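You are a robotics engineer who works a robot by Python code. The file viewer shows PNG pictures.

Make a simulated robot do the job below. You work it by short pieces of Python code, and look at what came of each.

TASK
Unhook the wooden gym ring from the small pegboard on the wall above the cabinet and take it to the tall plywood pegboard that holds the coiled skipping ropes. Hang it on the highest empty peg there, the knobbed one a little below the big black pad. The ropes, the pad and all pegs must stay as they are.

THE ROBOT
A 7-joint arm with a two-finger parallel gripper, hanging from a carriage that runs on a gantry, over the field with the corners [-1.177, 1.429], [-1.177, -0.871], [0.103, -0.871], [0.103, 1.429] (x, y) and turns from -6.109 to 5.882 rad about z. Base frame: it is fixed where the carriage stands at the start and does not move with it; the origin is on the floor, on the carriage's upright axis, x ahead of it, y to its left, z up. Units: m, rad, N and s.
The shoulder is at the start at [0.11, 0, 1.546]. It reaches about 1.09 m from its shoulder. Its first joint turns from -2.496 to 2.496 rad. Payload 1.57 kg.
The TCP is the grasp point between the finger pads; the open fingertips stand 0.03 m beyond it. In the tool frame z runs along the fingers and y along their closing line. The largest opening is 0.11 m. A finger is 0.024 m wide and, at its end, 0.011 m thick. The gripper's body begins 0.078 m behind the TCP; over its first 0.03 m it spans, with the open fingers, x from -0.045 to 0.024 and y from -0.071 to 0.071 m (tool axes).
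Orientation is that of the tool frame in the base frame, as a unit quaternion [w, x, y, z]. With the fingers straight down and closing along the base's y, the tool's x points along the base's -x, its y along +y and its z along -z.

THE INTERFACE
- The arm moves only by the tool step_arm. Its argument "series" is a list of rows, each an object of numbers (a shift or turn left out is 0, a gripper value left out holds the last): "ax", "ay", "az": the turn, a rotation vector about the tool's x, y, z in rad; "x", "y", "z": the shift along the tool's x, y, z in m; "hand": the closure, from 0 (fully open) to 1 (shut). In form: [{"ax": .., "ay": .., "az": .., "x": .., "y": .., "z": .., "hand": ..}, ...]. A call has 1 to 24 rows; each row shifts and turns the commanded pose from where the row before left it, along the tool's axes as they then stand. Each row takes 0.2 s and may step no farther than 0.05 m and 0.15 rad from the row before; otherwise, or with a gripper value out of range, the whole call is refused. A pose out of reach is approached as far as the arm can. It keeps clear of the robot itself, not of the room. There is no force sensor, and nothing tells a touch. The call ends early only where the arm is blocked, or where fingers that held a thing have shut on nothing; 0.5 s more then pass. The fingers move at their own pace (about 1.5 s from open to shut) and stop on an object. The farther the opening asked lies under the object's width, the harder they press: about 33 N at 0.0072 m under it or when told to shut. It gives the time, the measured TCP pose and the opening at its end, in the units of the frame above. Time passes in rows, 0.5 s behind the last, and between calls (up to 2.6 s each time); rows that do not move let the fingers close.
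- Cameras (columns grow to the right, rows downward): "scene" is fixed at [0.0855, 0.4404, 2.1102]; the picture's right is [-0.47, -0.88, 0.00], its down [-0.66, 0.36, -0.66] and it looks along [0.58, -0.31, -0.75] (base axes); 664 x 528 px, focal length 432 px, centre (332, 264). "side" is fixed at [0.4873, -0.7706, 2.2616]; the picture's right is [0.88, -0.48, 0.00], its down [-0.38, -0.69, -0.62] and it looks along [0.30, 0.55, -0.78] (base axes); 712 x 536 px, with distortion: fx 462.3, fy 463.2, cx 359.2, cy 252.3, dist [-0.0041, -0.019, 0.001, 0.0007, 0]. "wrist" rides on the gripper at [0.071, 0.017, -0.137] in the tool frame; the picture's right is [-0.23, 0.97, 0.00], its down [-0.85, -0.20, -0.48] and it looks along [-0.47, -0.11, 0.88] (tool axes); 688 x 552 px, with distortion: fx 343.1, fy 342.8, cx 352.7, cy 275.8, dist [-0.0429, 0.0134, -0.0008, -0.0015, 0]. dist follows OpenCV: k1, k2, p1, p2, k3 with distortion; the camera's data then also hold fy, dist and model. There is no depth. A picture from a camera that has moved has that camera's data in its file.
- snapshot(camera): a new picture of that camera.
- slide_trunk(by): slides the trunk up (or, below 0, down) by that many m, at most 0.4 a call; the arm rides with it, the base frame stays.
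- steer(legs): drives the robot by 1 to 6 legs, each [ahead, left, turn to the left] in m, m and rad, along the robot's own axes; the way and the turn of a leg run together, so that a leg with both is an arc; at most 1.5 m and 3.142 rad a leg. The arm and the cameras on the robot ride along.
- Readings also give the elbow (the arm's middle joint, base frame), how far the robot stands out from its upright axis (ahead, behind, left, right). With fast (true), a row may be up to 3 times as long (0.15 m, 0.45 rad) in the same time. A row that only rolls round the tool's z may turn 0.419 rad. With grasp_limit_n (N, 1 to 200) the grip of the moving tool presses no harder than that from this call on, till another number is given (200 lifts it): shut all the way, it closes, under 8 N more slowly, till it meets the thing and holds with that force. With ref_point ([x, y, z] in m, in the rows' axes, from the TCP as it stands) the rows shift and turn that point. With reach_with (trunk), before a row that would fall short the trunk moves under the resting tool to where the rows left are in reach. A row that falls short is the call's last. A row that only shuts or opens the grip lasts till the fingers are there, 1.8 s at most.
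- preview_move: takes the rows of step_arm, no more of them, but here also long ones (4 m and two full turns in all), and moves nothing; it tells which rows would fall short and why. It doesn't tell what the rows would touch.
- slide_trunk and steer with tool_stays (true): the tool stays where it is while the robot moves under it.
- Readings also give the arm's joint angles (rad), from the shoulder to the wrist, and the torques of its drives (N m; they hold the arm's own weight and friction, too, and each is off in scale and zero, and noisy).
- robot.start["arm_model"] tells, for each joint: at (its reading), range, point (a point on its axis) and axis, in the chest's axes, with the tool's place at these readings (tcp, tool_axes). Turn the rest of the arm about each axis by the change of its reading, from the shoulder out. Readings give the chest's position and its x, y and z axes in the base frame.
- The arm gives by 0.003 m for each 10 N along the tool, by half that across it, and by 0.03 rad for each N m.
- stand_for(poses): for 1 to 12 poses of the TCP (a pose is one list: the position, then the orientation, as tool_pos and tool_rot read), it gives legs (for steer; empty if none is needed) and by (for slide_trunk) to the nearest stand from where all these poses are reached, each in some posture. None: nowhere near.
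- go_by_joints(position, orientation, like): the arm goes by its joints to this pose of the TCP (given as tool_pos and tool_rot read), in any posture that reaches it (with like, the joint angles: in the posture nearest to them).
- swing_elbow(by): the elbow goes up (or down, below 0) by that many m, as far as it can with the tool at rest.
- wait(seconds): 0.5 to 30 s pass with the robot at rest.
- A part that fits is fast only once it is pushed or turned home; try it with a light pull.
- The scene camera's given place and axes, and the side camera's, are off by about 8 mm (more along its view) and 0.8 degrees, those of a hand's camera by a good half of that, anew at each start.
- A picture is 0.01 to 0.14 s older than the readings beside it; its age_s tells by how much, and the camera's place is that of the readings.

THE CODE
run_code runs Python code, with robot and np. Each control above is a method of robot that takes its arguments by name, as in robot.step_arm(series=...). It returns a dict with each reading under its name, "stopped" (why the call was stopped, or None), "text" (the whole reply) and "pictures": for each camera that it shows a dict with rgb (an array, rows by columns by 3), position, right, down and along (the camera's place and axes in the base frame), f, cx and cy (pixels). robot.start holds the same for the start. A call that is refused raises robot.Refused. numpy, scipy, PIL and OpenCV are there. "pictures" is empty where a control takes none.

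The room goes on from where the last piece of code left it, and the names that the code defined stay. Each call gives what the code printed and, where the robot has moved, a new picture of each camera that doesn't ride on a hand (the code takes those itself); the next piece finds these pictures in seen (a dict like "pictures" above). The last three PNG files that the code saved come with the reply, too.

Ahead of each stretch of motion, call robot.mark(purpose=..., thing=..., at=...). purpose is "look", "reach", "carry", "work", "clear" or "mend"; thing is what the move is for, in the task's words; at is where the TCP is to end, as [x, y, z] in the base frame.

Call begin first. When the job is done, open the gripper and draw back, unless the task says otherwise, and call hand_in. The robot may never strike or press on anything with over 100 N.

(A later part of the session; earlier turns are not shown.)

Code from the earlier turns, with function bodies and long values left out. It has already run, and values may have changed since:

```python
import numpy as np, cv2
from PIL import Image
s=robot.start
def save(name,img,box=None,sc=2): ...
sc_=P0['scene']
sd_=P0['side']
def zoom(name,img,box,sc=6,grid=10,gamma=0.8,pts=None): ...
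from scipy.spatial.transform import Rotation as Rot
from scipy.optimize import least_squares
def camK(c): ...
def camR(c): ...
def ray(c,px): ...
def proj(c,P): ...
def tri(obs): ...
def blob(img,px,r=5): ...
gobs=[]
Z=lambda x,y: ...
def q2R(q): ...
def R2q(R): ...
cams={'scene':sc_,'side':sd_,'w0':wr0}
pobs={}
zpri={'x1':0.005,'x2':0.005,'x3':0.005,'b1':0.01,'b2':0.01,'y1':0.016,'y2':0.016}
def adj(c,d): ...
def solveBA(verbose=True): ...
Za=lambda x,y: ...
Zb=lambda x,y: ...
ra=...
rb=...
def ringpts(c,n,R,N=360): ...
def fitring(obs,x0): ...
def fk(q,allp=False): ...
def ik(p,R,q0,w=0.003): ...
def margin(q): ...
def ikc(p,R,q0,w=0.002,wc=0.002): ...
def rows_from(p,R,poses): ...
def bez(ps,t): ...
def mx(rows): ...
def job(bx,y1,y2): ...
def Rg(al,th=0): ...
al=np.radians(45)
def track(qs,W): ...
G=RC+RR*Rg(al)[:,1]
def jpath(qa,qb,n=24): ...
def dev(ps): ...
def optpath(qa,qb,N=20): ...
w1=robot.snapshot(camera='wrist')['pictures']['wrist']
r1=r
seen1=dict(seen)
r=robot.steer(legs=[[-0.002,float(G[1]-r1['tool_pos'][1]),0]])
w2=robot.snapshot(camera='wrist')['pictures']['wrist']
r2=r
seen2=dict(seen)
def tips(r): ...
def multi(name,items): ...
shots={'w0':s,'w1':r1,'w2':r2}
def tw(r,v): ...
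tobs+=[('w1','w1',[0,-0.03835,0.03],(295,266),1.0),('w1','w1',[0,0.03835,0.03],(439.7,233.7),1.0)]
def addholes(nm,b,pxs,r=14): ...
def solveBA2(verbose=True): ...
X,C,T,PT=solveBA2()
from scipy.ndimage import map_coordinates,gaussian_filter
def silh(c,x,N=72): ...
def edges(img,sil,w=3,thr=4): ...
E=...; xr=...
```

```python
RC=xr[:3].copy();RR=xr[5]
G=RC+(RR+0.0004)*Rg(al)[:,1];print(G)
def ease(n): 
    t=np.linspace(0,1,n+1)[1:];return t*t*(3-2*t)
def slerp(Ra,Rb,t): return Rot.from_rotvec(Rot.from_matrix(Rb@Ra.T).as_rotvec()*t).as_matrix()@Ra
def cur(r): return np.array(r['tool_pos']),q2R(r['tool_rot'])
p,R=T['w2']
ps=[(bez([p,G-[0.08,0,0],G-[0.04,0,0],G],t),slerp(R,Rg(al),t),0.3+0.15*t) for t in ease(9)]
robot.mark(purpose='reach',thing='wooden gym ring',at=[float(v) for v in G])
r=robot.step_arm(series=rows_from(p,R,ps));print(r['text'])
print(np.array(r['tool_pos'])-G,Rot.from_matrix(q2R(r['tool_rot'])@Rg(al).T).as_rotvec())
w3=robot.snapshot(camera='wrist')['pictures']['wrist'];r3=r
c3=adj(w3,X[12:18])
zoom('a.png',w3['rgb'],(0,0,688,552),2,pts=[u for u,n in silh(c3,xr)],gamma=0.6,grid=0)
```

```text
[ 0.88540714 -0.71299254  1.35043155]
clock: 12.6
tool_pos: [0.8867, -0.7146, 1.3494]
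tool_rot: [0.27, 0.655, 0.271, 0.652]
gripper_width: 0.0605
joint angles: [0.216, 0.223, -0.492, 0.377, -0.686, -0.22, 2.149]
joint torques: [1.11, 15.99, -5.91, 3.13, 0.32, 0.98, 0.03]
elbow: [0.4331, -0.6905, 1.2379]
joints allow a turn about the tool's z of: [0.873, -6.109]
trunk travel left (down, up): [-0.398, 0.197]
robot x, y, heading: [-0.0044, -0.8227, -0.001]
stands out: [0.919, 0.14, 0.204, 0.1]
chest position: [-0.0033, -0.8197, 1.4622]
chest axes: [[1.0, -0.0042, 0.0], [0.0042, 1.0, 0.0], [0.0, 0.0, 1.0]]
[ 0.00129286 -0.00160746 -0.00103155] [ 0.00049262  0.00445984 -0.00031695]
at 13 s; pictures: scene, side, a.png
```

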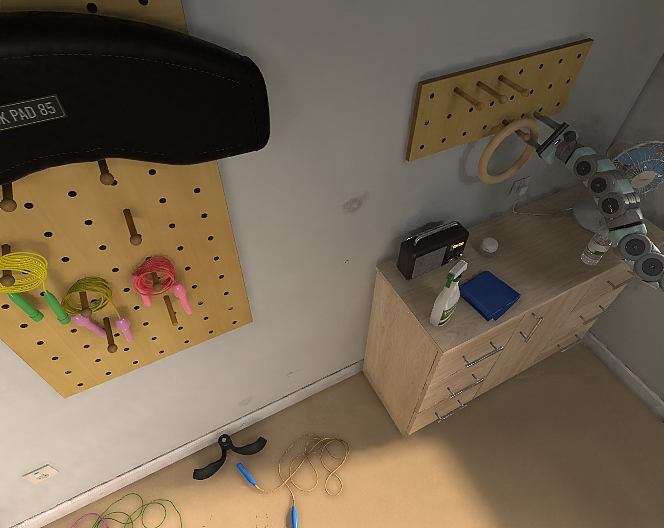

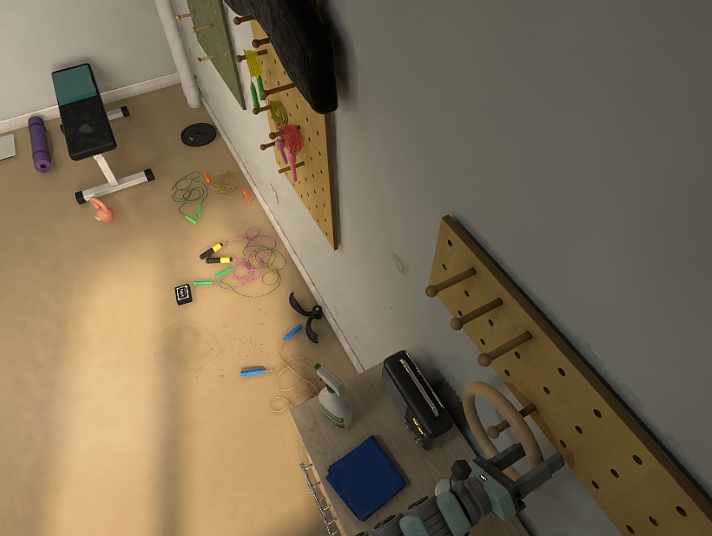

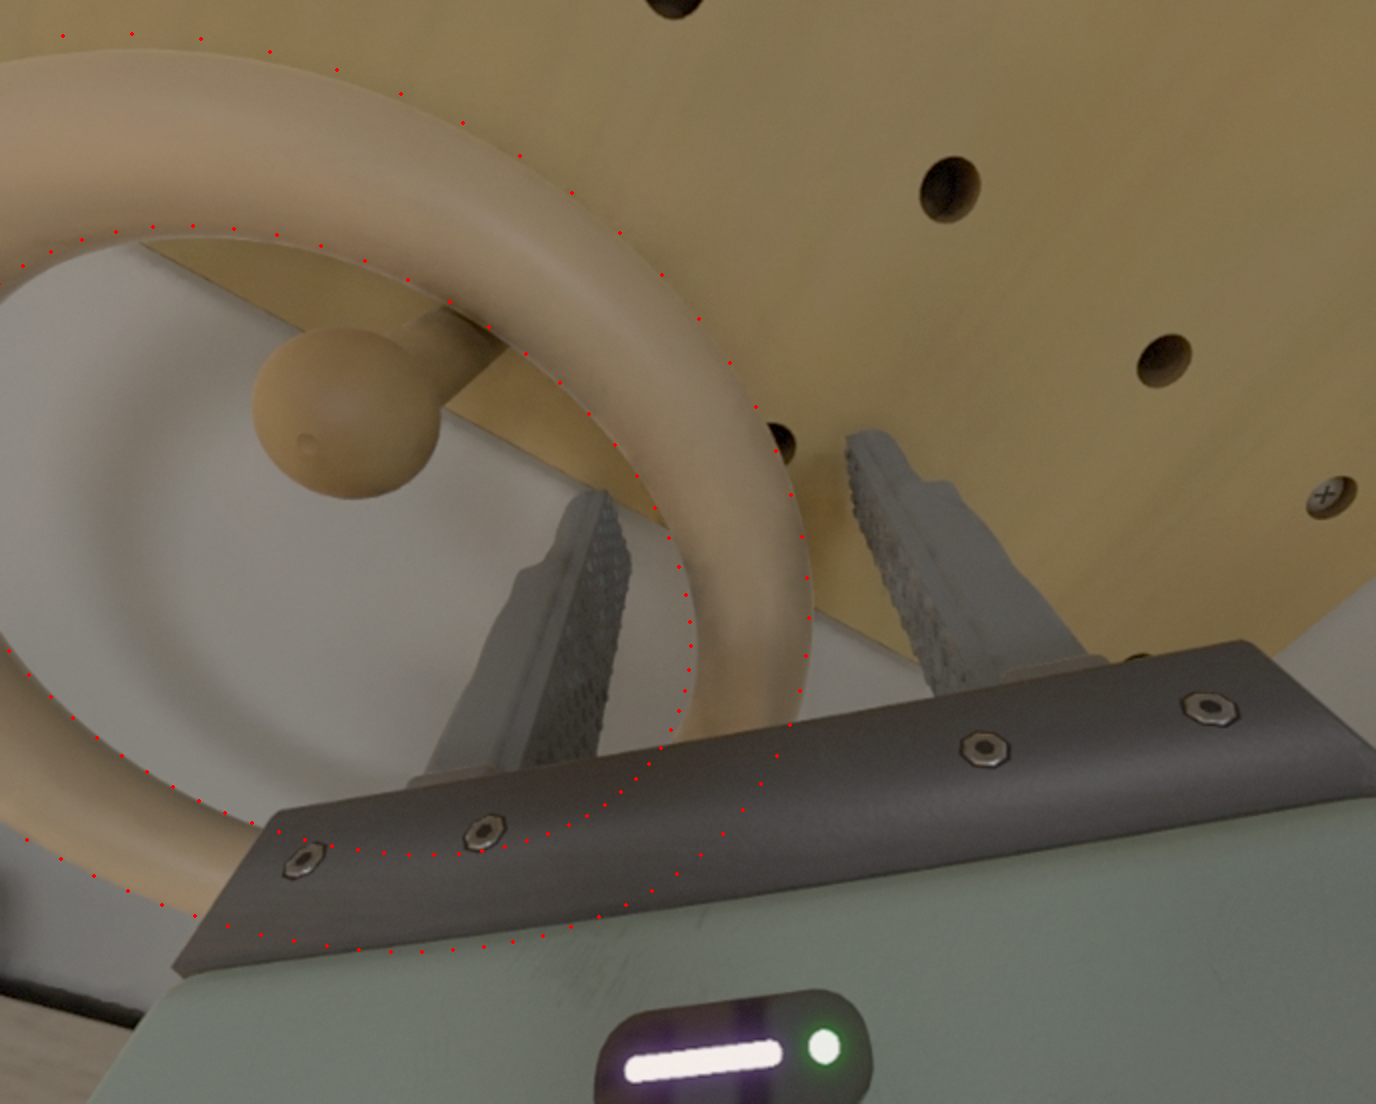

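```python
r=robot.step_arm(series=[{'hand':1.0}]);print(r['text'])
w4=robot.snapshot(camera='wrist')['pictures']['wrist'];r4=r
zoom('a.png',w4['rgb'],(0,0,688,552),1.5,gamma=0.6,grid=0)
```

```text
clock: 14.7
tool_pos: [0.8864, -0.7141, 1.3496]
tool_rot: [0.27, 0.655, 0.27, 0.652]
gripper_width: 0.0273
joint angles: [0.215, 0.223, -0.492, 0.379, -0.689, -0.22, 2.152]
joint torques: [-0.46, 14.97, -6.24, 0.27, 0.56, 0.3, -0.03]
elbow: [0.4331, -0.6905, 1.2379]
joints allow a turn about the tool's z of: [0.873, -6.109]
trunk travel left (down, up): [-0.398, 0.197]
robot x, y, heading: [-0.0044, -0.8227, -0.001]
stands out: [0.918, 0.14, 0.204, 0.1]
chest position: [-0.0032, -0.8197, 1.4622]
chest axes: [[1.0, -0.0042, 0.0001], [0.0042, 1.0, -0.0001], [-0.0001, 0.0001, 1.0]]
at 15 s; pictures: scene, side, a.png
```

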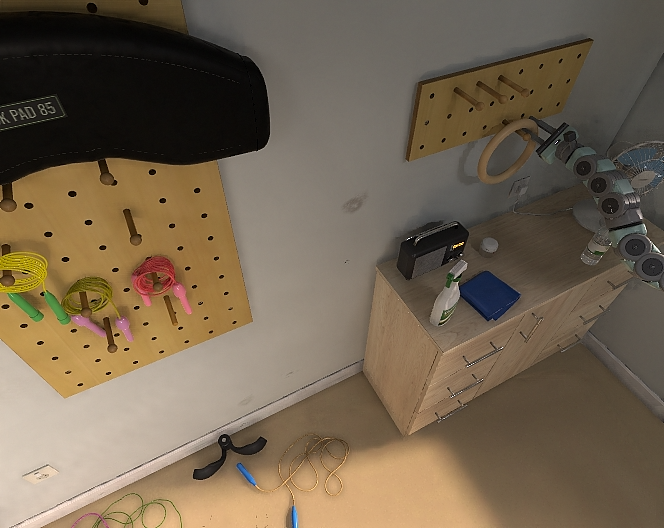

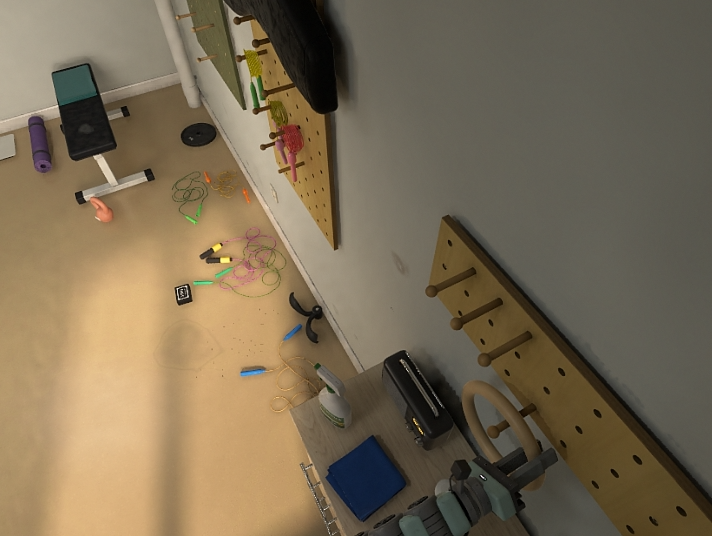

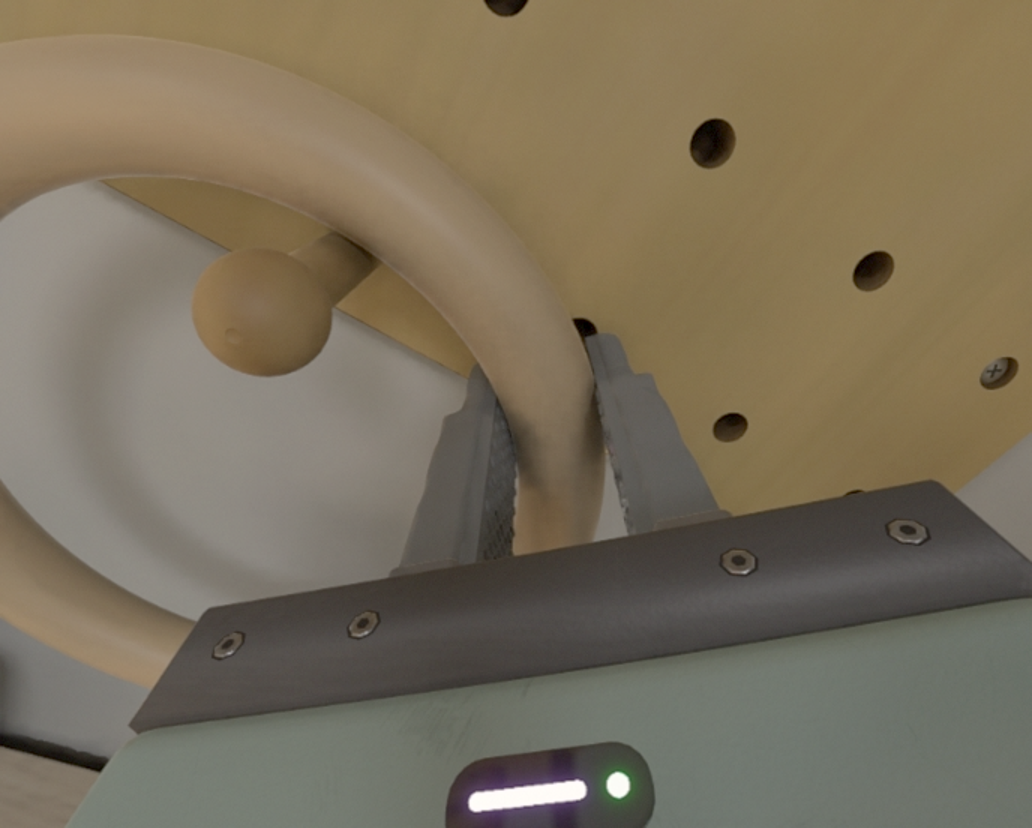

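```python
th=np.radians(18)
Gp=np.array([0.865,0.424,1.432])
robot.mark(purpose='carry',thing='wooden gym ring',at=[float(v) for v in Gp])
pe=np.array([0.76,G[1],1.455])
ps=[]
for t in ease(14):
    u=np.clip((t-0.35)/0.65,0,1);u=u*u*(3-2*u)
    ps.append((bez([G,G+[0,0,0.06],G+[-0.04,0,0.055],pe],t),Rg(al,th*u)))
print(np.array([p[0]-G for p in ps]).round(3))
rows=rows_from(G,Rg(al),ps);pv=robot.preview_move(series=rows)['text'];print(mx(rows),pv)
if pv.startswith('every'):
    r=robot.step_arm(series=rows);print(r['text'])
    print(np.array(r['tool_pos'])-pe,Rot.from_matrix(q2R(r['tool_rot'])@Rg(al,th).T).as_rotvec())
    w5=robot.snapshot(camera='wrist')['pictures']['wrist'];r5=r
    zoom('a.png',w5['rgb'],(0,0,688,552),1.5,gamma=0.6,grid=0)
```

```text
[[-0.     0.     0.003]
 [-0.     0.     0.009]
 [-0.002  0.     0.019]
 [-0.005  0.     0.029]
 [-0.01  -0.     0.039]
 [-0.019  0.     0.048]
 [-0.031  0.     0.056]
 [-0.045  0.     0.064]
 [-0.062  0.     0.072]
 [-0.08   0.     0.081]
 [-0.097  0.     0.089]
 [-0.112  0.     0.097]
 [-0.122  0.     0.102]
 [-0.125  0.     0.105]]
(np.float64(0.0197), np.float64(0.073)) every row is in reach
clock: 18.0
tool_pos: [0.76, -0.7133, 1.4537]
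tool_rot: [0.225, 0.747, 0.308, 0.544]
gripper_width: 0.0273
joint angles: [-0.18, 0.337, -0.438, 0.546, -1.007, -0.552, 1.93]
joint torques: [0.71, 20.51, -1.52, 2.83, 1.39, 2.46, 0.23]
elbow: [0.4089, -0.6255, 1.3612]
joints allow a turn about the tool's z of: [1.047, -5.934]
trunk travel left (down, up): [-0.398, 0.197]
robot x, y, heading: [-0.0044, -0.8227, -0.001]
stands out: [0.799, 0.14, 0.274, 0.1]
chest position: [-0.0032, -0.82, 1.457]
chest axes: [[1.0, -0.0042, -0.0002], [0.0042, 1.0, -0.0001], [0.0002, 0.0001, 1.0]]
[ 0.         -0.00030746 -0.0013    ] [ 0.0020367  -0.00266177 -0.00175875]
at 18 s; pictures: scene, side, a.png
```

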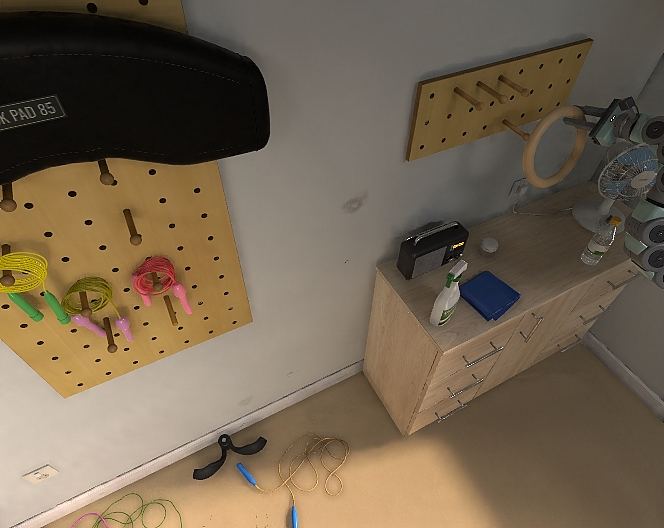

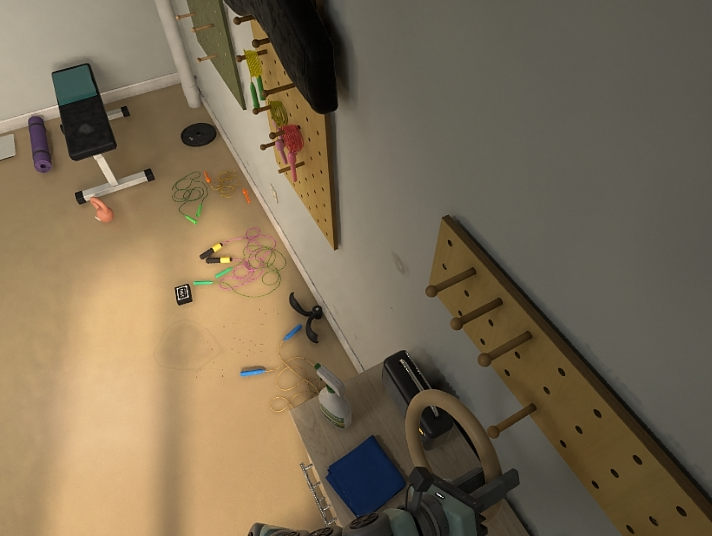

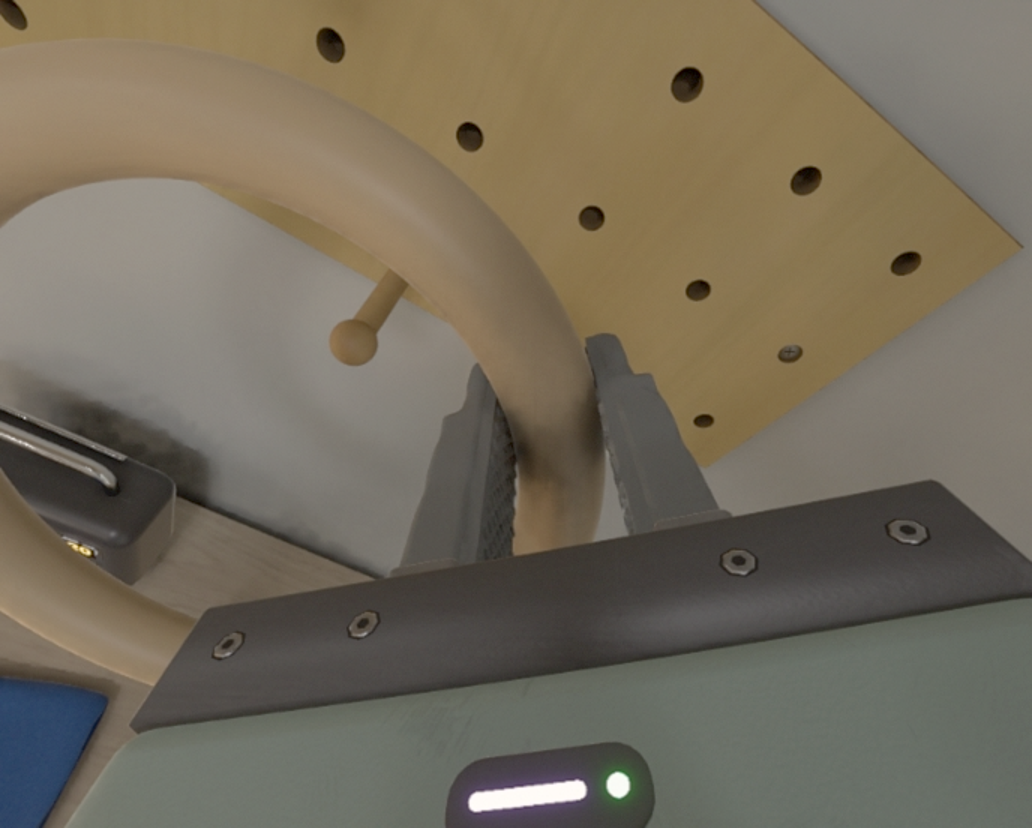

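```python
seen5=dict(seen)
cams['w3']=w3;shots['w3']=r3;cams['w5']=w5;shots['w5']=r5
addholes('w3',0,[(712.5,142.5),(873,270.5)],22)
addholes('w5',0,[(330,45),(469,137),(592,218),(698,290),(687,84),(805,180),(905,263),(703,421)],14)
pobs['kring'].append(('w5',(353.5/1.5-1/6,342.5/1.5-1/6)))
c5=adj(w5,X[12:18])
for yy in(0.26,0.3,0.33,0.36,0.424):
    print(yy,proj(c5,np.array([PT['ktarget'],PT['kred']])-[0,yy-pe[1],0]).round(0)*1.5)
r=robot.steer(legs=[[0.0,1.03,0]]);print(r['text'])
w6=robot.snapshot(camera='wrist')['pictures']['wrist'];r6=r
zoom('a.png',w6['rgb'],(0,0,688,552),1.5,gamma=0.6,grid=0)
```

```text
[-5.01 -1.01] [-0.37 -0.47]
[-6.01 -1.01] [-0.22 -0.26]
[-3.01 -1.02] [ 0.12 -0.26]
[-4.01 -1.02] [ 0.25 -0.45]
[-5.01 -1.02] [-0.45 -0.23]
[-6.02 -1.02] [-0.16 -0.13]
[-5.01 -0.02] [-0.09  0.07]
[-6.02 -0.02] [0.39 0.14]
[-7.02 -0.02] [ 0.33 -0.03]
[-7.02 -2.03] [ 0.24 -0.34]
0.26 [[-55.5 -82.5]
 [ 27.  280.5]]
0.3 [[ 82.5   4.5]
 [105.  318. ]]
0.33 [[172.5  58.5]
 [160.5 345. ]]
0.36 [[253.5 108. ]
 [213.  370.5]]
0.424 [[409.5 202.5]
 [318.  420. ]]
clock: 23.4
tool_pos: [0.7667, 0.3085, 1.4542]
tool_rot: [0.225, 0.748, 0.307, 0.544]
gripper_width: 0.0273
joint angles: [-0.18, 0.337, -0.438, 0.546, -1.007, -0.552, 1.93]
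joint torques: [1.11, 21.41, -1.52, 2.72, 1.45, 2.64, 0.22]
elbow: [0.4124, 0.4013, 1.3604]
trunk travel left (down, up): [-0.395, 0.2]
robot x, y, heading: [0.006, 0.21, -0.006]
stands out: [0.799, 0.14, 0.274, 0.1]
chest position: [0.0017, 0.2043, 1.4581]
chest axes: [[1.0, -0.0073, -0.0002], [0.0073, 1.0, -0.0001], [0.0002, 0.0001, 1.0]]
at 23 s; pictures: scene, side, a.png
```

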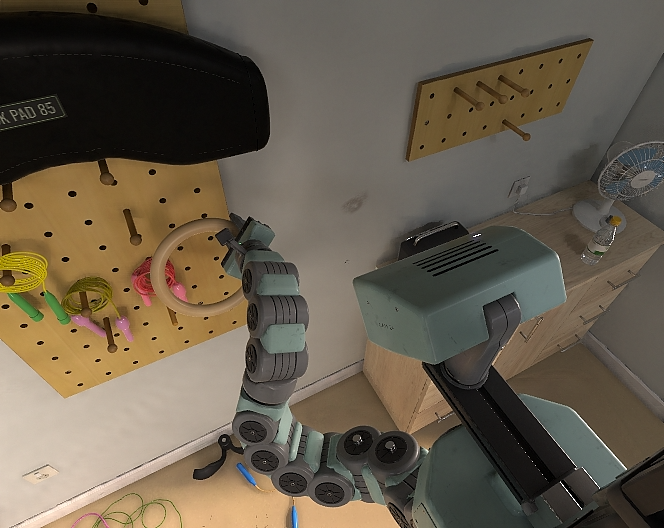

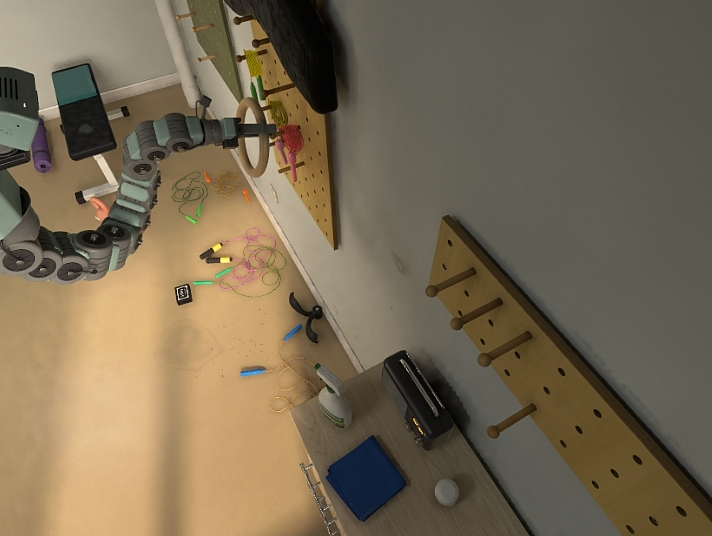

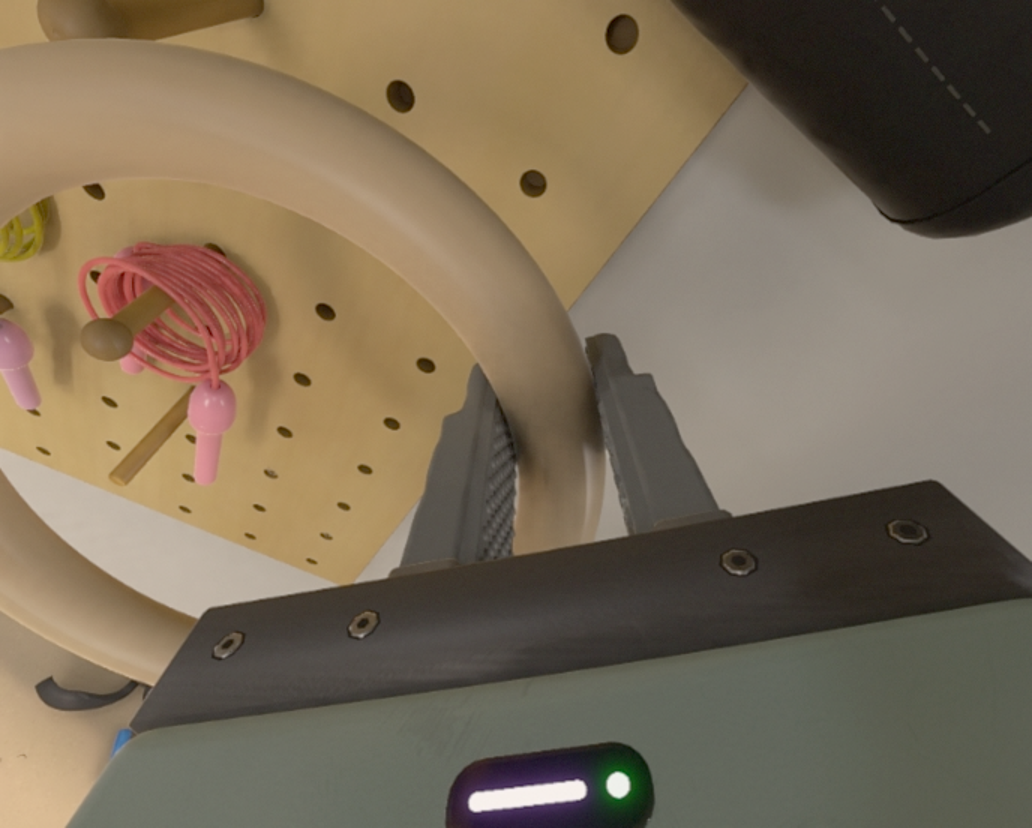

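```python
seen6=dict(seen)
cams['w6']=w6;shots['w6']=r6
addholes('w6',1,[(400,96),(622,34),(533,184)],15)
addholes('w6',1,[(325,311),(426,366),(302,380),(392,424),(285,432),(365,469),(344,507),(260,508),(110,402),(185,510),(250,536),(312,561),(43,451)],9)
pobs['kred'].append(('w6',(106.5/1.5-1/6,339.5/1.5-1/6)))
def sphere(c,pxs):
    D=np.array([ray(c,p)[1] for p in pxs]);a=np.linalg.lstsq(D,np.ones(len(D)),rcond=None)[0];ca=1/np.linalg.norm(a);a*=ca
    return proj(c,c['position']+a*0.2)[0],np.sqrt(1-ca*ca)
def sph_sil(c,P,rad,N=48):
    v=P-c['position'];L=np.linalg.norm(v);a=v/L;u=np.cross(a,[0,0,1]);u/=np.linalg.norm(u);w=np.cross(a,u);t=np.linspace(0,2*np.pi,N,endpoint=False)
    m=np.outer(np.cos(t),u)+np.outer(np.sin(t),w);rr=rad/np.sqrt(1-(rad/L)**2)
    A=proj(c,P+rr*m);B=proj(c,P+rr*1.05*m)-A
    return list(zip(A,B/np.linalg.norm(B,axis=1)[:,None]))
cc,sa=sphere(c3,[(x/2-.5,y/2-.5) for x,y in[(253,405),(345,327),(441,420),(355,499),(285,470),(280,348),(415,475)]])
o,d=ray(c3,cc);cc,sa=sphere(c3,edges(w3['rgb'],sph_sil(c3,o+d*0.1,sa*0.1),2,2));print(cc,sa)
pobs['kring'].append(('w3',cc))
X,C,T,PT=solveBA2()
print('knob r',sa*np.linalg.norm(PT['kring']-C['w3']['position']))
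def linedist(c,px,P,ax=np.array([1,0,0.])):
    o,d=ray(c,px);n=np.cross(d,ax);n/=np.linalg.norm(n);return (o-P)@n
print('shaft',[round(linedist(C['w3'],(x/2-.5,y/2-.5),PT['kring']),4) for x,y in[(400,333),(430,314),(450,400),(495,358)]])
def ring_x(p,R,ct,nt):
    n=R@nt;return np.r_[p+R@ct,n[1]/n[0],n[2]/n[0],0.1035,0.0139]
x6=ring_x(*T['w6'],np.array([-0.002,-0.1035,0]),np.array([0,0,1.]))
for w in(8,4,2.5):
    E=[(C['scene'],edges(seen6['scene']['rgb'],silh(C['scene'],x6),2)),(C['side'],edges(seen6['side']['rgb'],silh(C['side'],x6),1.5)),(C['w6'],edges(w6['rgb'],silh(C['w6'],x6,180),w,2))]
    x6,res=fitring(E,x6);print(x6.round(4),np.median(np.abs(res)),[len(e[1]) for e in E])
def inhand(x,p,R):
    n=np.array([1,x[3],x[4]]);return R.T@(x[:3]-p),R.T@n/np.linalg.norm(n)
ct,nt=inhand(x6,*T['w6']);print(ct,nt)
x5=ring_x(*T['w5'],ct,nt)
for w in(4,2.5):
    E5=[(C['scene'],edges(seen5['scene']['rgb'],silh(C['scene'],x5),2)),(C['side'],edges(seen5['side']['rgb'],silh(C['side'],x5),2)),(C['w5'],edges(w5['rgb'],silh(C['w5'],x5,180),w,2))]
    x5,res=fitring(E5,x5);print(x5.round(4),np.median(np.abs(res)))
print(inhand(x5,*T['w5']))
pts=[u for u,n in silh(C['w6'],x6)]+[u for k in('ktarget','kred') for u,n in sph_sil(C['w6'],PT[k],0.012,24)]
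zoom('a.png',w6['rgb'],(0,0,420,470),3,pts=pts,gamma=0.7,grid=0)
```

```text
[1.04 6.94] [-0.02 -0.01]
[0.03 7.95] [-0.28 -0.14]
[0.03 6.94] [-0.11 -0.59]
[1.04 4.91] [-0.01  0.22]
[0.03 4.91] [-0.35 -0.73]
[1.04 3.9 ] [-0.15 -0.6 ]
[0.03 3.9 ] [-0.39 -0.5 ]
[1.04 2.89] [-0.49 -0.2 ]
[0.03 2.88] [-0.3  -0.01]
[0.03 1.87] [-0.42 -0.72]
[1.04 0.86] [-0.83 -0.32]
[3.06 1.88] [-0.7  -0.28]
[ 2.06 -0.15] [-0.35 -0.69]
[ 1.04 -0.15] [-0.16 -0.1 ]
[ 0.03 -0.15] [-0.61 -0.08]
[ 4.07 -0.14] [ 0.1  -0.25]
[175.08370968 207.0068126 ] 0.10848877473623605
rms 0.5201264921923769 max 3.771933875116531
[[-0.0039  0.0004  0.0193 -0.0053  0.0067 -0.0146]
 [ 0.0014  0.0027  0.0131  0.0014 -0.003   0.0016]
 [-0.0095 -0.0028  0.0025 -0.0048  0.0004  0.0034]]
[ 0.9442 -0.321   1.5185  0.9451  0.3388  0.8788 -0.0019  0.0799] [0.0008 0.0007 0.0007 0.0011 0.0009 0.0009 0.0013 0.0001]
[[-0.0014  0.0004 -0.0004  0.0006 -0.0011  0.0008]
 [-0.0001 -0.0004 -0.0001 -0.0008  0.      0.0016]
 [-0.0004 -0.0005 -0.0008  0.0007 -0.0002  0.0004]
 [-0.0004  0.001   0.0005  0.0003  0.0002 -0.0007]
 [ 0.0002  0.0007  0.0005  0.0002  0.0001  0.0006]
 [ 0.0025 -0.0013  0.001   0.0001 -0.0003 -0.0014]]
kring [ 0.8436 -0.6406  1.3586] [0.001  0.0007 0.0008]
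ktarget [0.8444 0.4982 1.4393] [0.002  0.0014 0.0017]
kred [0.8441 0.4981 1.2795] [0.0018 0.0014 0.002 ]
knob r 0.011686213089666213
shaft [np.float64(-0.0062), np.float64(-0.0067), np.float64(0.0071), np.float64(0.0068)]
[ 0.7472  0.382   1.3826 -0.0139 -0.3118  0.1041  0.0139] 0.0004762161444124037 [84, 125, 213]
[ 0.7475  0.3826  1.3825 -0.0126 -0.3142  0.1038  0.0139] 0.00029950055102384836 [106, 122, 202]
[ 0.7476  0.3827  1.3825 -0.0108 -0.3143  0.1038  0.0139] 0.0002883756242521348 [106, 125, 196]
[-0.00083783 -0.10703367  0.00140372] [0.0006503  0.00975406 0.99995222]
[ 0.7392 -0.638   1.3825 -0.0124 -0.3177  0.103   0.0139] 0.0006733634803479174
[ 0.7393 -0.6383  1.3829 -0.013  -0.3157  0.1031  0.014 ] 0.0004542646003279152
(array([-0.00018158, -0.10505664,  0.00193469]), array([-0.00441571,  0.01253949,  0.99991163]))
at 23 s; pictures: a.png
```

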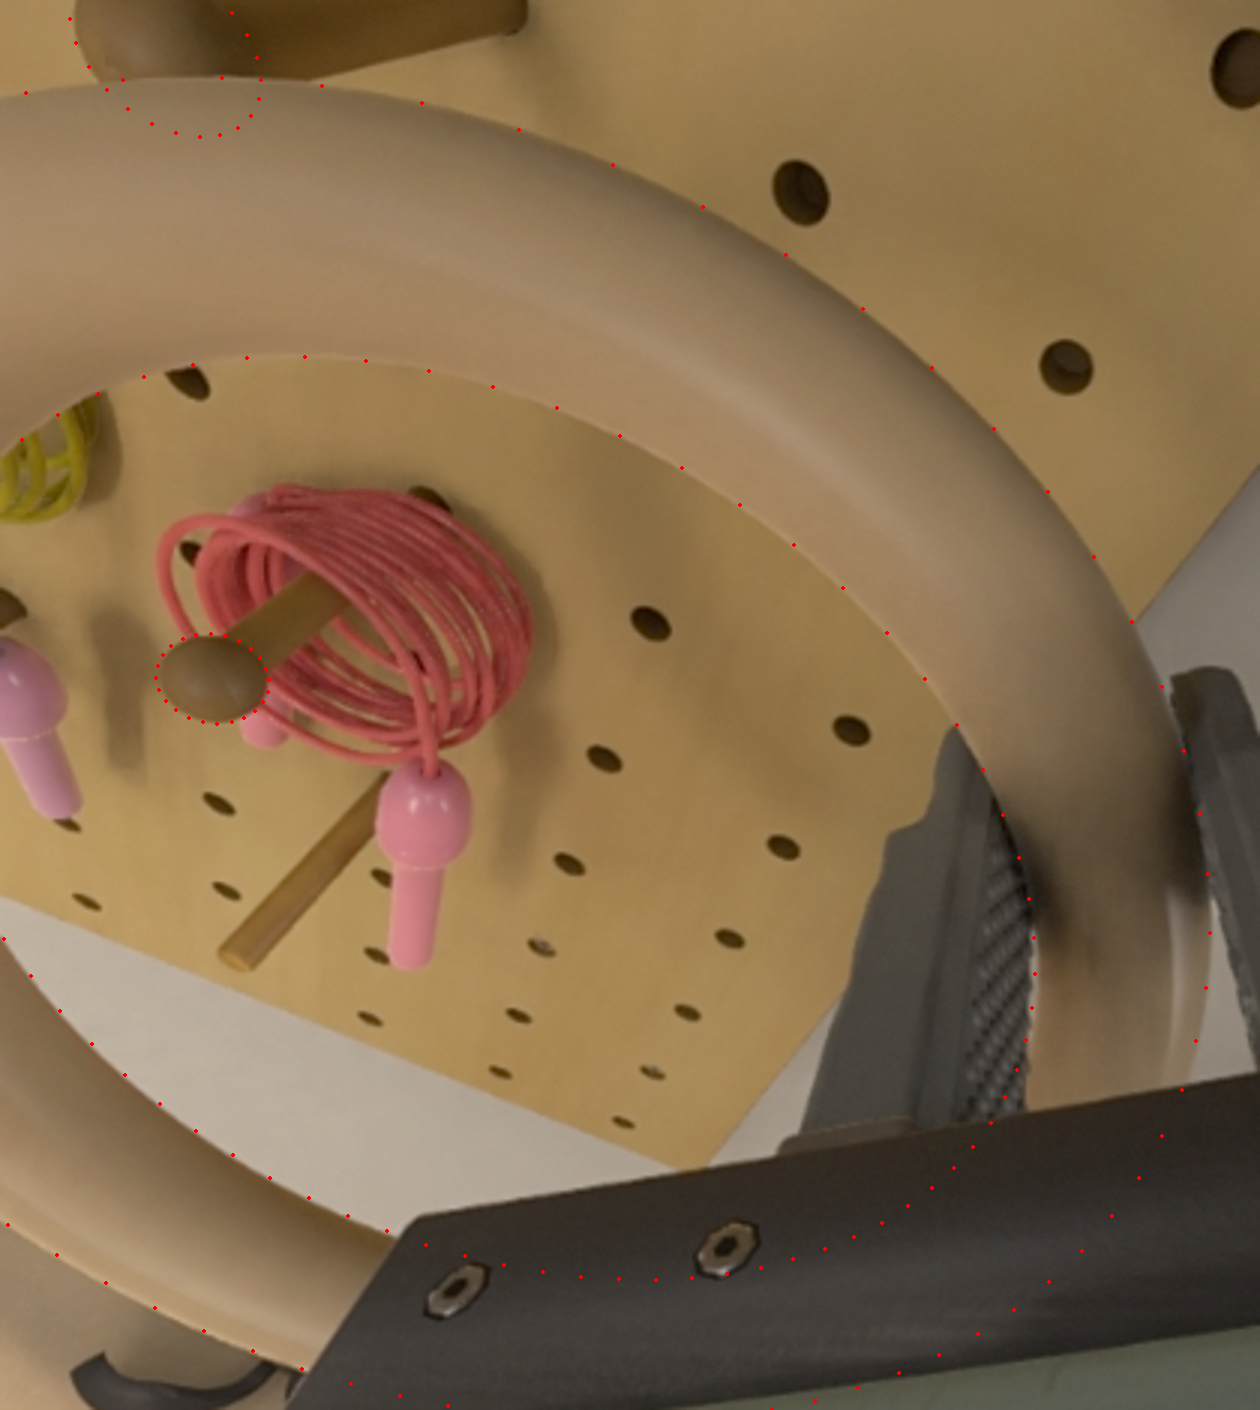

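```python
def ringframe(x):
    n=np.array([1,x[3],x[4]]);n/=np.linalg.norm(n);ey=np.cross([0,0,1],n);ey/=np.linalg.norm(ey);ez=np.cross(n,ey)
    return x[:3]+0.104*ez,np.c_[n,ey,ez]
def toolfor(top,F,top0,F0,p0,R0):
    D=F@F0.T;return top+D@(p0-top0),D@R0
Ry=lambda deg:Rot.from_rotvec([0,np.radians(deg),0]).as_matrix()
KU=np.array([0.8445,0.4984,1.4388]);KL=KU-[0,0,0.16]
def clear(top,F):
    P=ringpts(top-0.104*F[:,2],F[:,0],0.104,720);o=[]
    for K in(KU,KL):
        o.append(np.linalg.norm(P-K,axis=1).min()-0.0258)
        Q=P-K;Q[:,0]=np.minimum(Q[:,0],0);o.append(np.linalg.norm(Q,axis=1).min()-0.021)
    return np.array(o)
top0,F0=ringframe(x6);p0,R0=T['w6']
top1=KU+[0.019,0,0.025]
cp=[top0,[top0[0]+0.005,KU[1]-0.01,top0[2]],[KU[0]-0.02,KU[1],top0[2]+0.004],[top1[0]+0.002,KU[1],top0[2]+0.008],top1]
ps=[]
for t in ease(18):
    u=np.clip((t-0.6)/0.4,0,1)**2
    tt=bez(cp,t);F=slerp(F0,Ry(13.5),u);ps.append(toolfor(tt,F,top0,F0,p0,R0));print((tt-KU).round(3),clear(tt,F).round(3),ps[-1][0].round(3))
rows=rows_from(p0,R0,ps)
fin=toolfor(KU+[0.02,0,0.02],Ry(0),top0,F0,p0,R0)
pv=robot.preview_move(series=rows_from(p0,R0,ps+[fin,(fin[0]-[0.13,0,0],fin[1])]))['text'];print(mx(rows),pv)
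if pv.startswith('every'):
    robot.mark(purpose='carry',thing='wooden gym ring',at=[float(v) for v in fin[0]])
    r=robot.step_arm(series=rows);print(r['text']);cmd7=ps[-1]
    w7=robot.snapshot(camera='wrist')['pictures']['wrist'];r7=r
    zoom('a.png',w7['rgb'],(0,0,688,552),1.5,gamma=0.7,grid=0)
```

```text
[-0.066 -0.112  0.043] [0.057 0.061 0.1   0.105] [0.769 0.311 1.455]
[-0.065 -0.102  0.043] [0.053 0.058 0.098 0.102] [0.77  0.321 1.455]
[-0.063 -0.088  0.043] [0.048 0.053 0.095 0.1  ] [0.772 0.336 1.455]
[-0.06  -0.071  0.043] [0.044 0.049 0.092 0.097] [0.775 0.352 1.456]
[-0.055 -0.054  0.044] [0.04  0.045 0.088 0.093] [0.78  0.369 1.456]
[-0.049 -0.039  0.044] [0.036 0.041 0.083 0.088] [0.786 0.384 1.456]
[-0.04  -0.026  0.045] [0.032 0.037 0.076 0.081] [0.795 0.397 1.457]
[-0.031 -0.017  0.045] [0.027 0.032 0.067 0.072] [0.804 0.407 1.457]
[-0.02  -0.01   0.045] [0.023 0.028 0.057 0.062] [0.815 0.414 1.458]
[-0.01  -0.005  0.045] [0.02  0.025 0.047 0.052] [0.825 0.418 1.457]
[-0.001 -0.002  0.044] [0.018 0.023 0.037 0.042] [0.834 0.421 1.456]
[ 0.007 -0.001  0.042] [0.017 0.021 0.028 0.033] [0.842 0.422 1.454]
[ 0.012 -0.     0.039] [0.015 0.018 0.02  0.025] [0.848 0.423 1.451]
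[ 0.016 -0.     0.035] [0.013 0.014 0.014 0.019] [0.852 0.423 1.448]
[ 0.018 -0.     0.032] [0.011 0.011 0.01  0.015] [0.855 0.423 1.444]
[ 0.019 -0.     0.028] [0.008 0.007 0.009 0.014] [0.856 0.423 1.44 ]
[ 0.019 -0.     0.026] [0.006 0.005 0.008 0.013] [0.857 0.423 1.438]
[0.019 0.    0.025] [0.006 0.004 0.008 0.013] [0.857 0.423 1.437]
(np.float64(0.0174), np.float64(0.014)) every row is in reach
clock: 28.2
tool_pos: [0.8542, 0.4222, 1.4358]
tool_rot: [0.234, 0.728, 0.303, 0.568]
gripper_width: 0.0273
joint angles: [-0.11, 0.356, -0.403, 0.389, -0.911, -0.435, 2.421]
joint torques: [0.72, 24.03, -3.66, 7.28, -0.06, 3.1, 0.27]
elbow: [0.4512, 0.4091, 1.3344]
joints allow a turn about the tool's z of: [0.524, -5.411]
trunk travel left (down, up): [-0.395, 0.2]
robot x, y, heading: [0.006, 0.2102, -0.006]
stands out: [0.885, 0.14, 0.282, 0.1]
chest position: [0.0017, 0.2045, 1.4581]
chest axes: [[1.0, -0.0073, -0.0002], [0.0073, 1.0, -0.0001], [0.0002, 0.0001, 1.0]]
at 28 s; pictures: scene, side, a.png
```

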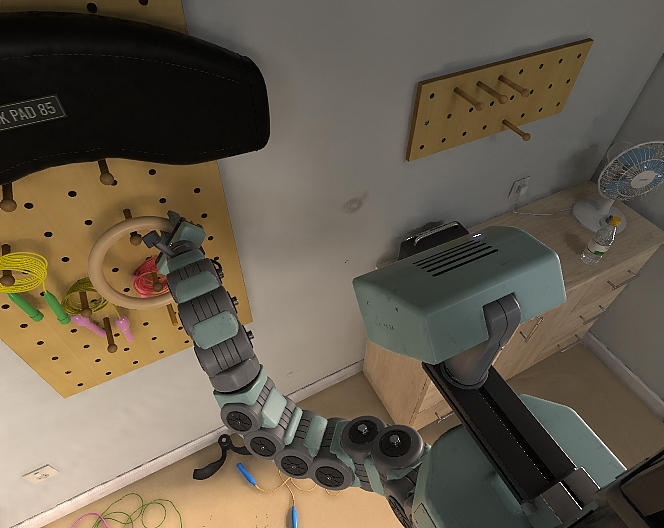

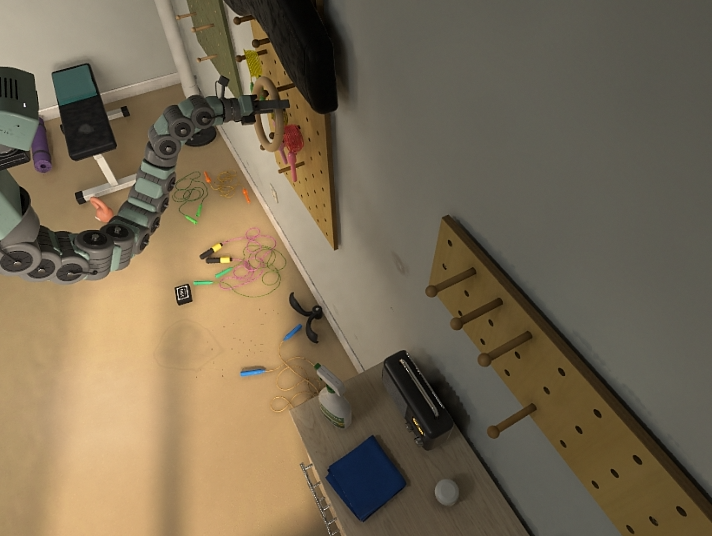

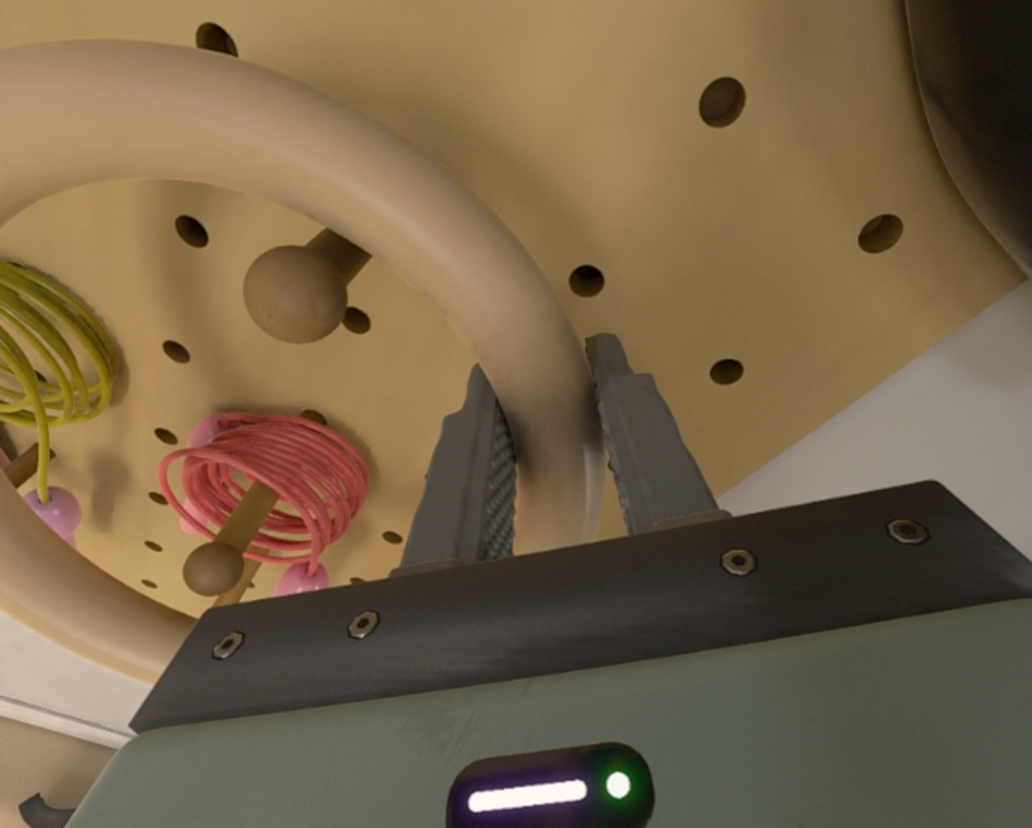

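```python
seen7=dict(seen)
cams['w7']=w7;shots['w7']=r7
addholes('w7',1,[(722,102),(880,233),(587,281),(726,372),(191,231)],20)
addholes('w7',1,[(176,352),(166,436),(392,538),(153,546)],11)
c7=adj(w7,X[12:18]);sas={}
for k,px,rad in(('ktarget',(295.5,294),0.087),('kred',(213,569),0.0405)):
    cc=np.array(px)/1.5-1/6;sa=rad
    for w in(4,2):
        o,d=ray(c7,cc);e=edges(w7['rgb'],sph_sil(c7,o+d*0.1,sa*0.1),w,5);cc,sa=sphere(c7,e)
    print(k,cc*1.5,sa,len(e));pobs[k].append(('w7',cc));sas[k]=sa
X,C,T,PT=solveBA2()
for k in sas: print(k,sas[k]*np.linalg.norm(PT[k]-C['w7']['position']))
def fit3(x,sn,wimg,wc,ws=(6,3,2.5)):
    for w in ws:
        E=[(C['scene'],edges(sn['scene']['rgb'],silh(C['scene'],x),1.5)),(C['side'],edges(sn['side']['rgb'],silh(C['side'],x),1.5)),(wc,edges(wimg,silh(wc,x,180),w,2))]
        x,res=fitring(E,x)
    print(x.round(4),np.median(np.abs(res)));return x
x7=fit3(ring_x(*T['w7'],ct,nt),seen7,w7['rgb'],C['w7']);print(inhand(x7,*T['w7']))
KU=PT['ktarget'];KL=PT['kred']
top7,F7=ringframe(x7);print(top7-KU,np.degrees(Rot.from_matrix(F7).as_rotvec()),clear(top7,F7))
print('hole',X[21:24]+X[25]*np.array([0,2,7]))
for a,b in (((430/3-.5,780/3-.5),(312/1.5,573/1.5)),):
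    print('cord end',tri([(C['w6'],a),(C['w7'],b)]))
pts=[u for u,n in silh(C['w7'],x7)]+[u for k in('ktarget','kred') for u,n in sph_sil(C['w7'],PT[k],0.0118,24)]+[proj(C['w7'],KL+[d,0,0.01])[0] for d in(0.03,0.04,0.05)]
zoom('a.png',w7['rgb'],(0,0,420,470),3,pts=pts,gamma=0.7,grid=0)
```

```text
[1. 8.] [-0.14 -0.08]
[-0.01  8.  ] [0.1  0.07]
[1.   6.99] [-0.67 -0.12]
[-0.02  6.99] [ 0.12 -0.57]
[3.01 5.98] [ 0.13 -0.08]
[3.01 4.97] [ 0.25 -0.56]
[3.   3.95] [0.63 0.92]
[0.99 3.95] [0. 0.]
[3.01 1.94] [-0.06 -0.15]
ktarget [296.46696211 294.63563856] 0.08391670452205328 40
kred [213.61393328 567.84280496] 0.043129181935133064 48
rms 0.5425918662670447 max 4.067152163574747
[[-0.0028  0.0007  0.0188 -0.0054  0.0061 -0.0154]
 [ 0.0016  0.0027  0.0128  0.0014 -0.0036  0.0008]
 [-0.0092 -0.0027  0.0027 -0.004  -0.0006  0.003 ]]
[ 0.9439 -0.3208  1.5186  0.944   0.339   0.8789 -0.0008  0.0799] [0.0007 0.0006 0.0007 0.0009 0.0007 0.0009 0.0011 0.0001]
[[-0.0016  0.0004 -0.0003  0.0012 -0.0012  0.0013]
 [-0.0007 -0.0004  0.     -0.001   0.0003  0.002 ]
 [-0.0003 -0.0005 -0.0008  0.0006 -0.0003  0.0003]
 [-0.0004  0.0011  0.0006  0.0002  0.0001 -0.0007]
 [ 0.0002  0.0007  0.0006 -0.0003  0.      0.0006]
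 [ 0.0016 -0.0013  0.0013 -0.0004  0.0002 -0.0015]
 [ 0.0012 -0.0001 -0.0006  0.0021 -0.0003  0.0003]]
kring [ 0.8436 -0.6406  1.3587] [0.001  0.0007 0.0008]
ktarget [0.8431 0.4984 1.4389] [0.0018 0.0009 0.0015]
kred [0.8439 0.4987 1.2788] [0.0012 0.0009 0.0014]
ktarget 0.0116145127734279
kred 0.011626042509592573
[ 0.8381  0.4969  1.3637 -0.0032 -0.2418  0.1035  0.0139] 0.0002559088918949199
(array([ 0.00068754, -0.10490236,  0.00095364]), array([0.00148207, 0.01206293, 0.99992614]))
[ 0.01942292 -0.00163178  0.02582624] [ 0.02192972 13.59095761 -0.18403154] [0.00650427 0.00481149 0.00848535 0.01328535]
hole [0.94404282 0.49881522 1.43835142]
cord end (array([0.88808864, 0.45861634, 1.21595952]), [0.0010910880111072178, 0.0010910880111072569])
at 28 s; pictures: a.png
```

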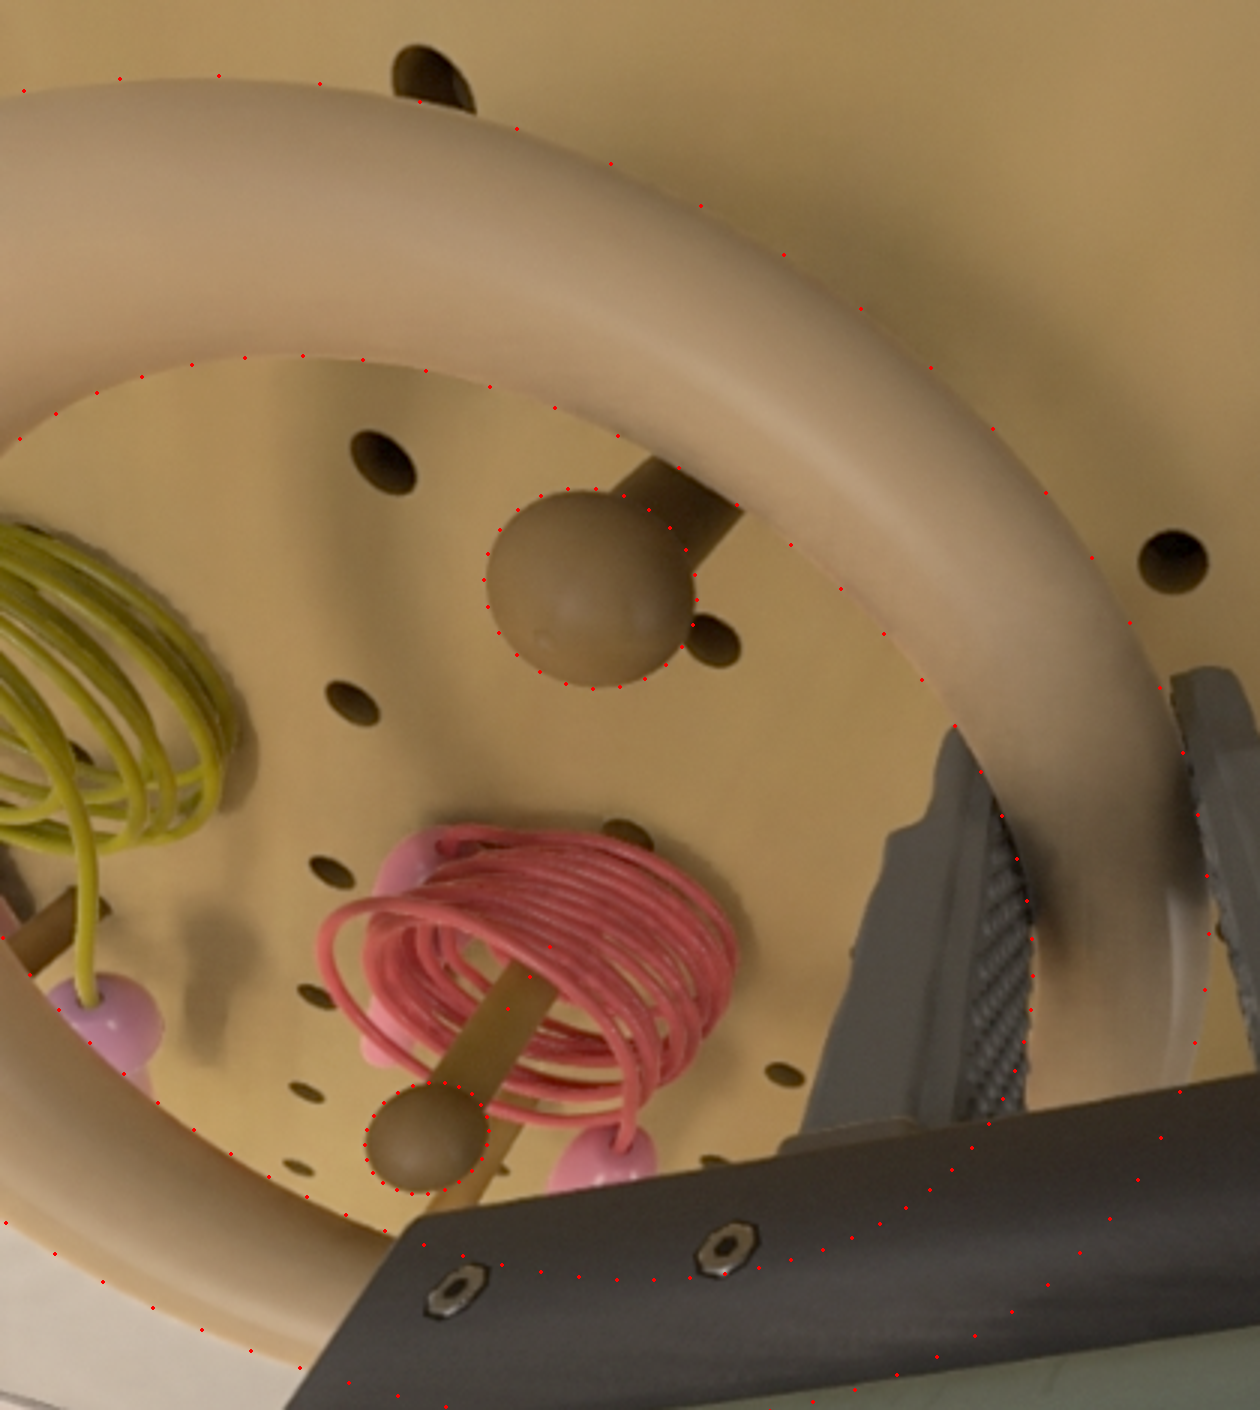

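```python
p7,R7=T['w7']
top8=top7+[-0.0003,0.0017,-0.0054]
tl=[13.2,12.2,10.8,9.3,7.8,6.3,4.8,3.3,1.8,0.7,0.2];dz=[.2,.55,.85,1,1,1,1,1,1,1,1];dx=[0]*7+[.0003,.001,.0017,.002]
ps=[toolfor(top7+(top8-top7)*a+[b,0,0],Ry(t),top7,F7,p7,R7) for t,a,b in zip(tl,dz,dx)]
robot.mark(purpose='carry',thing='wooden gym ring',at=[float(v) for v in ps[-1][0]])
r=robot.step_arm(series=rows_from(p7,R7,ps));print(r['text']);cmd8=ps[-1]
w8=robot.snapshot(camera='wrist')['pictures']['wrist'];r8=r
print(np.array(r['tool_pos'])-cmd8[0],Rot.from_matrix(q2R(r['tool_rot'])@cmd8[1].T).as_rotvec())
zoom('a.png',w8['rgb'],(0,0,688,552),1.5,gamma=0.7,grid=0,pts=[u for u,n in silh(C['w7'],x7)])
```

```text
clock: 30.5
tool_pos: [0.8612, 0.4262, 1.4294]
tool_rot: [0.257, 0.659, 0.278, 0.649]
gripper_width: 0.0276
joint angles: [-0.122, 0.302, -0.393, 0.394, -0.895, -0.312, 2.426]
joint torques: [1.47, 19.15, -2.49, 2.39, -0.13, 1.51, 0.06]
elbow: [0.4389, 0.4086, 1.2858]
joints allow a turn about the tool's z of: [0.524, -5.934]
trunk travel left (down, up): [-0.395, 0.2]
robot x, y, heading: [0.006, 0.2102, -0.006]
stands out: [0.888, 0.14, 0.281, 0.1]
chest position: [0.0015, 0.2045, 1.4581]
chest axes: [[1.0, -0.0072, -0.0005], [0.0072, 1.0, -0.0001], [0.0005, 0.0001, 1.0]]
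[-0.00321225  0.00240836  0.00038646] [0.0083924  0.01140737 0.01450469]
at 30 s; pictures: scene, side, a.png
```

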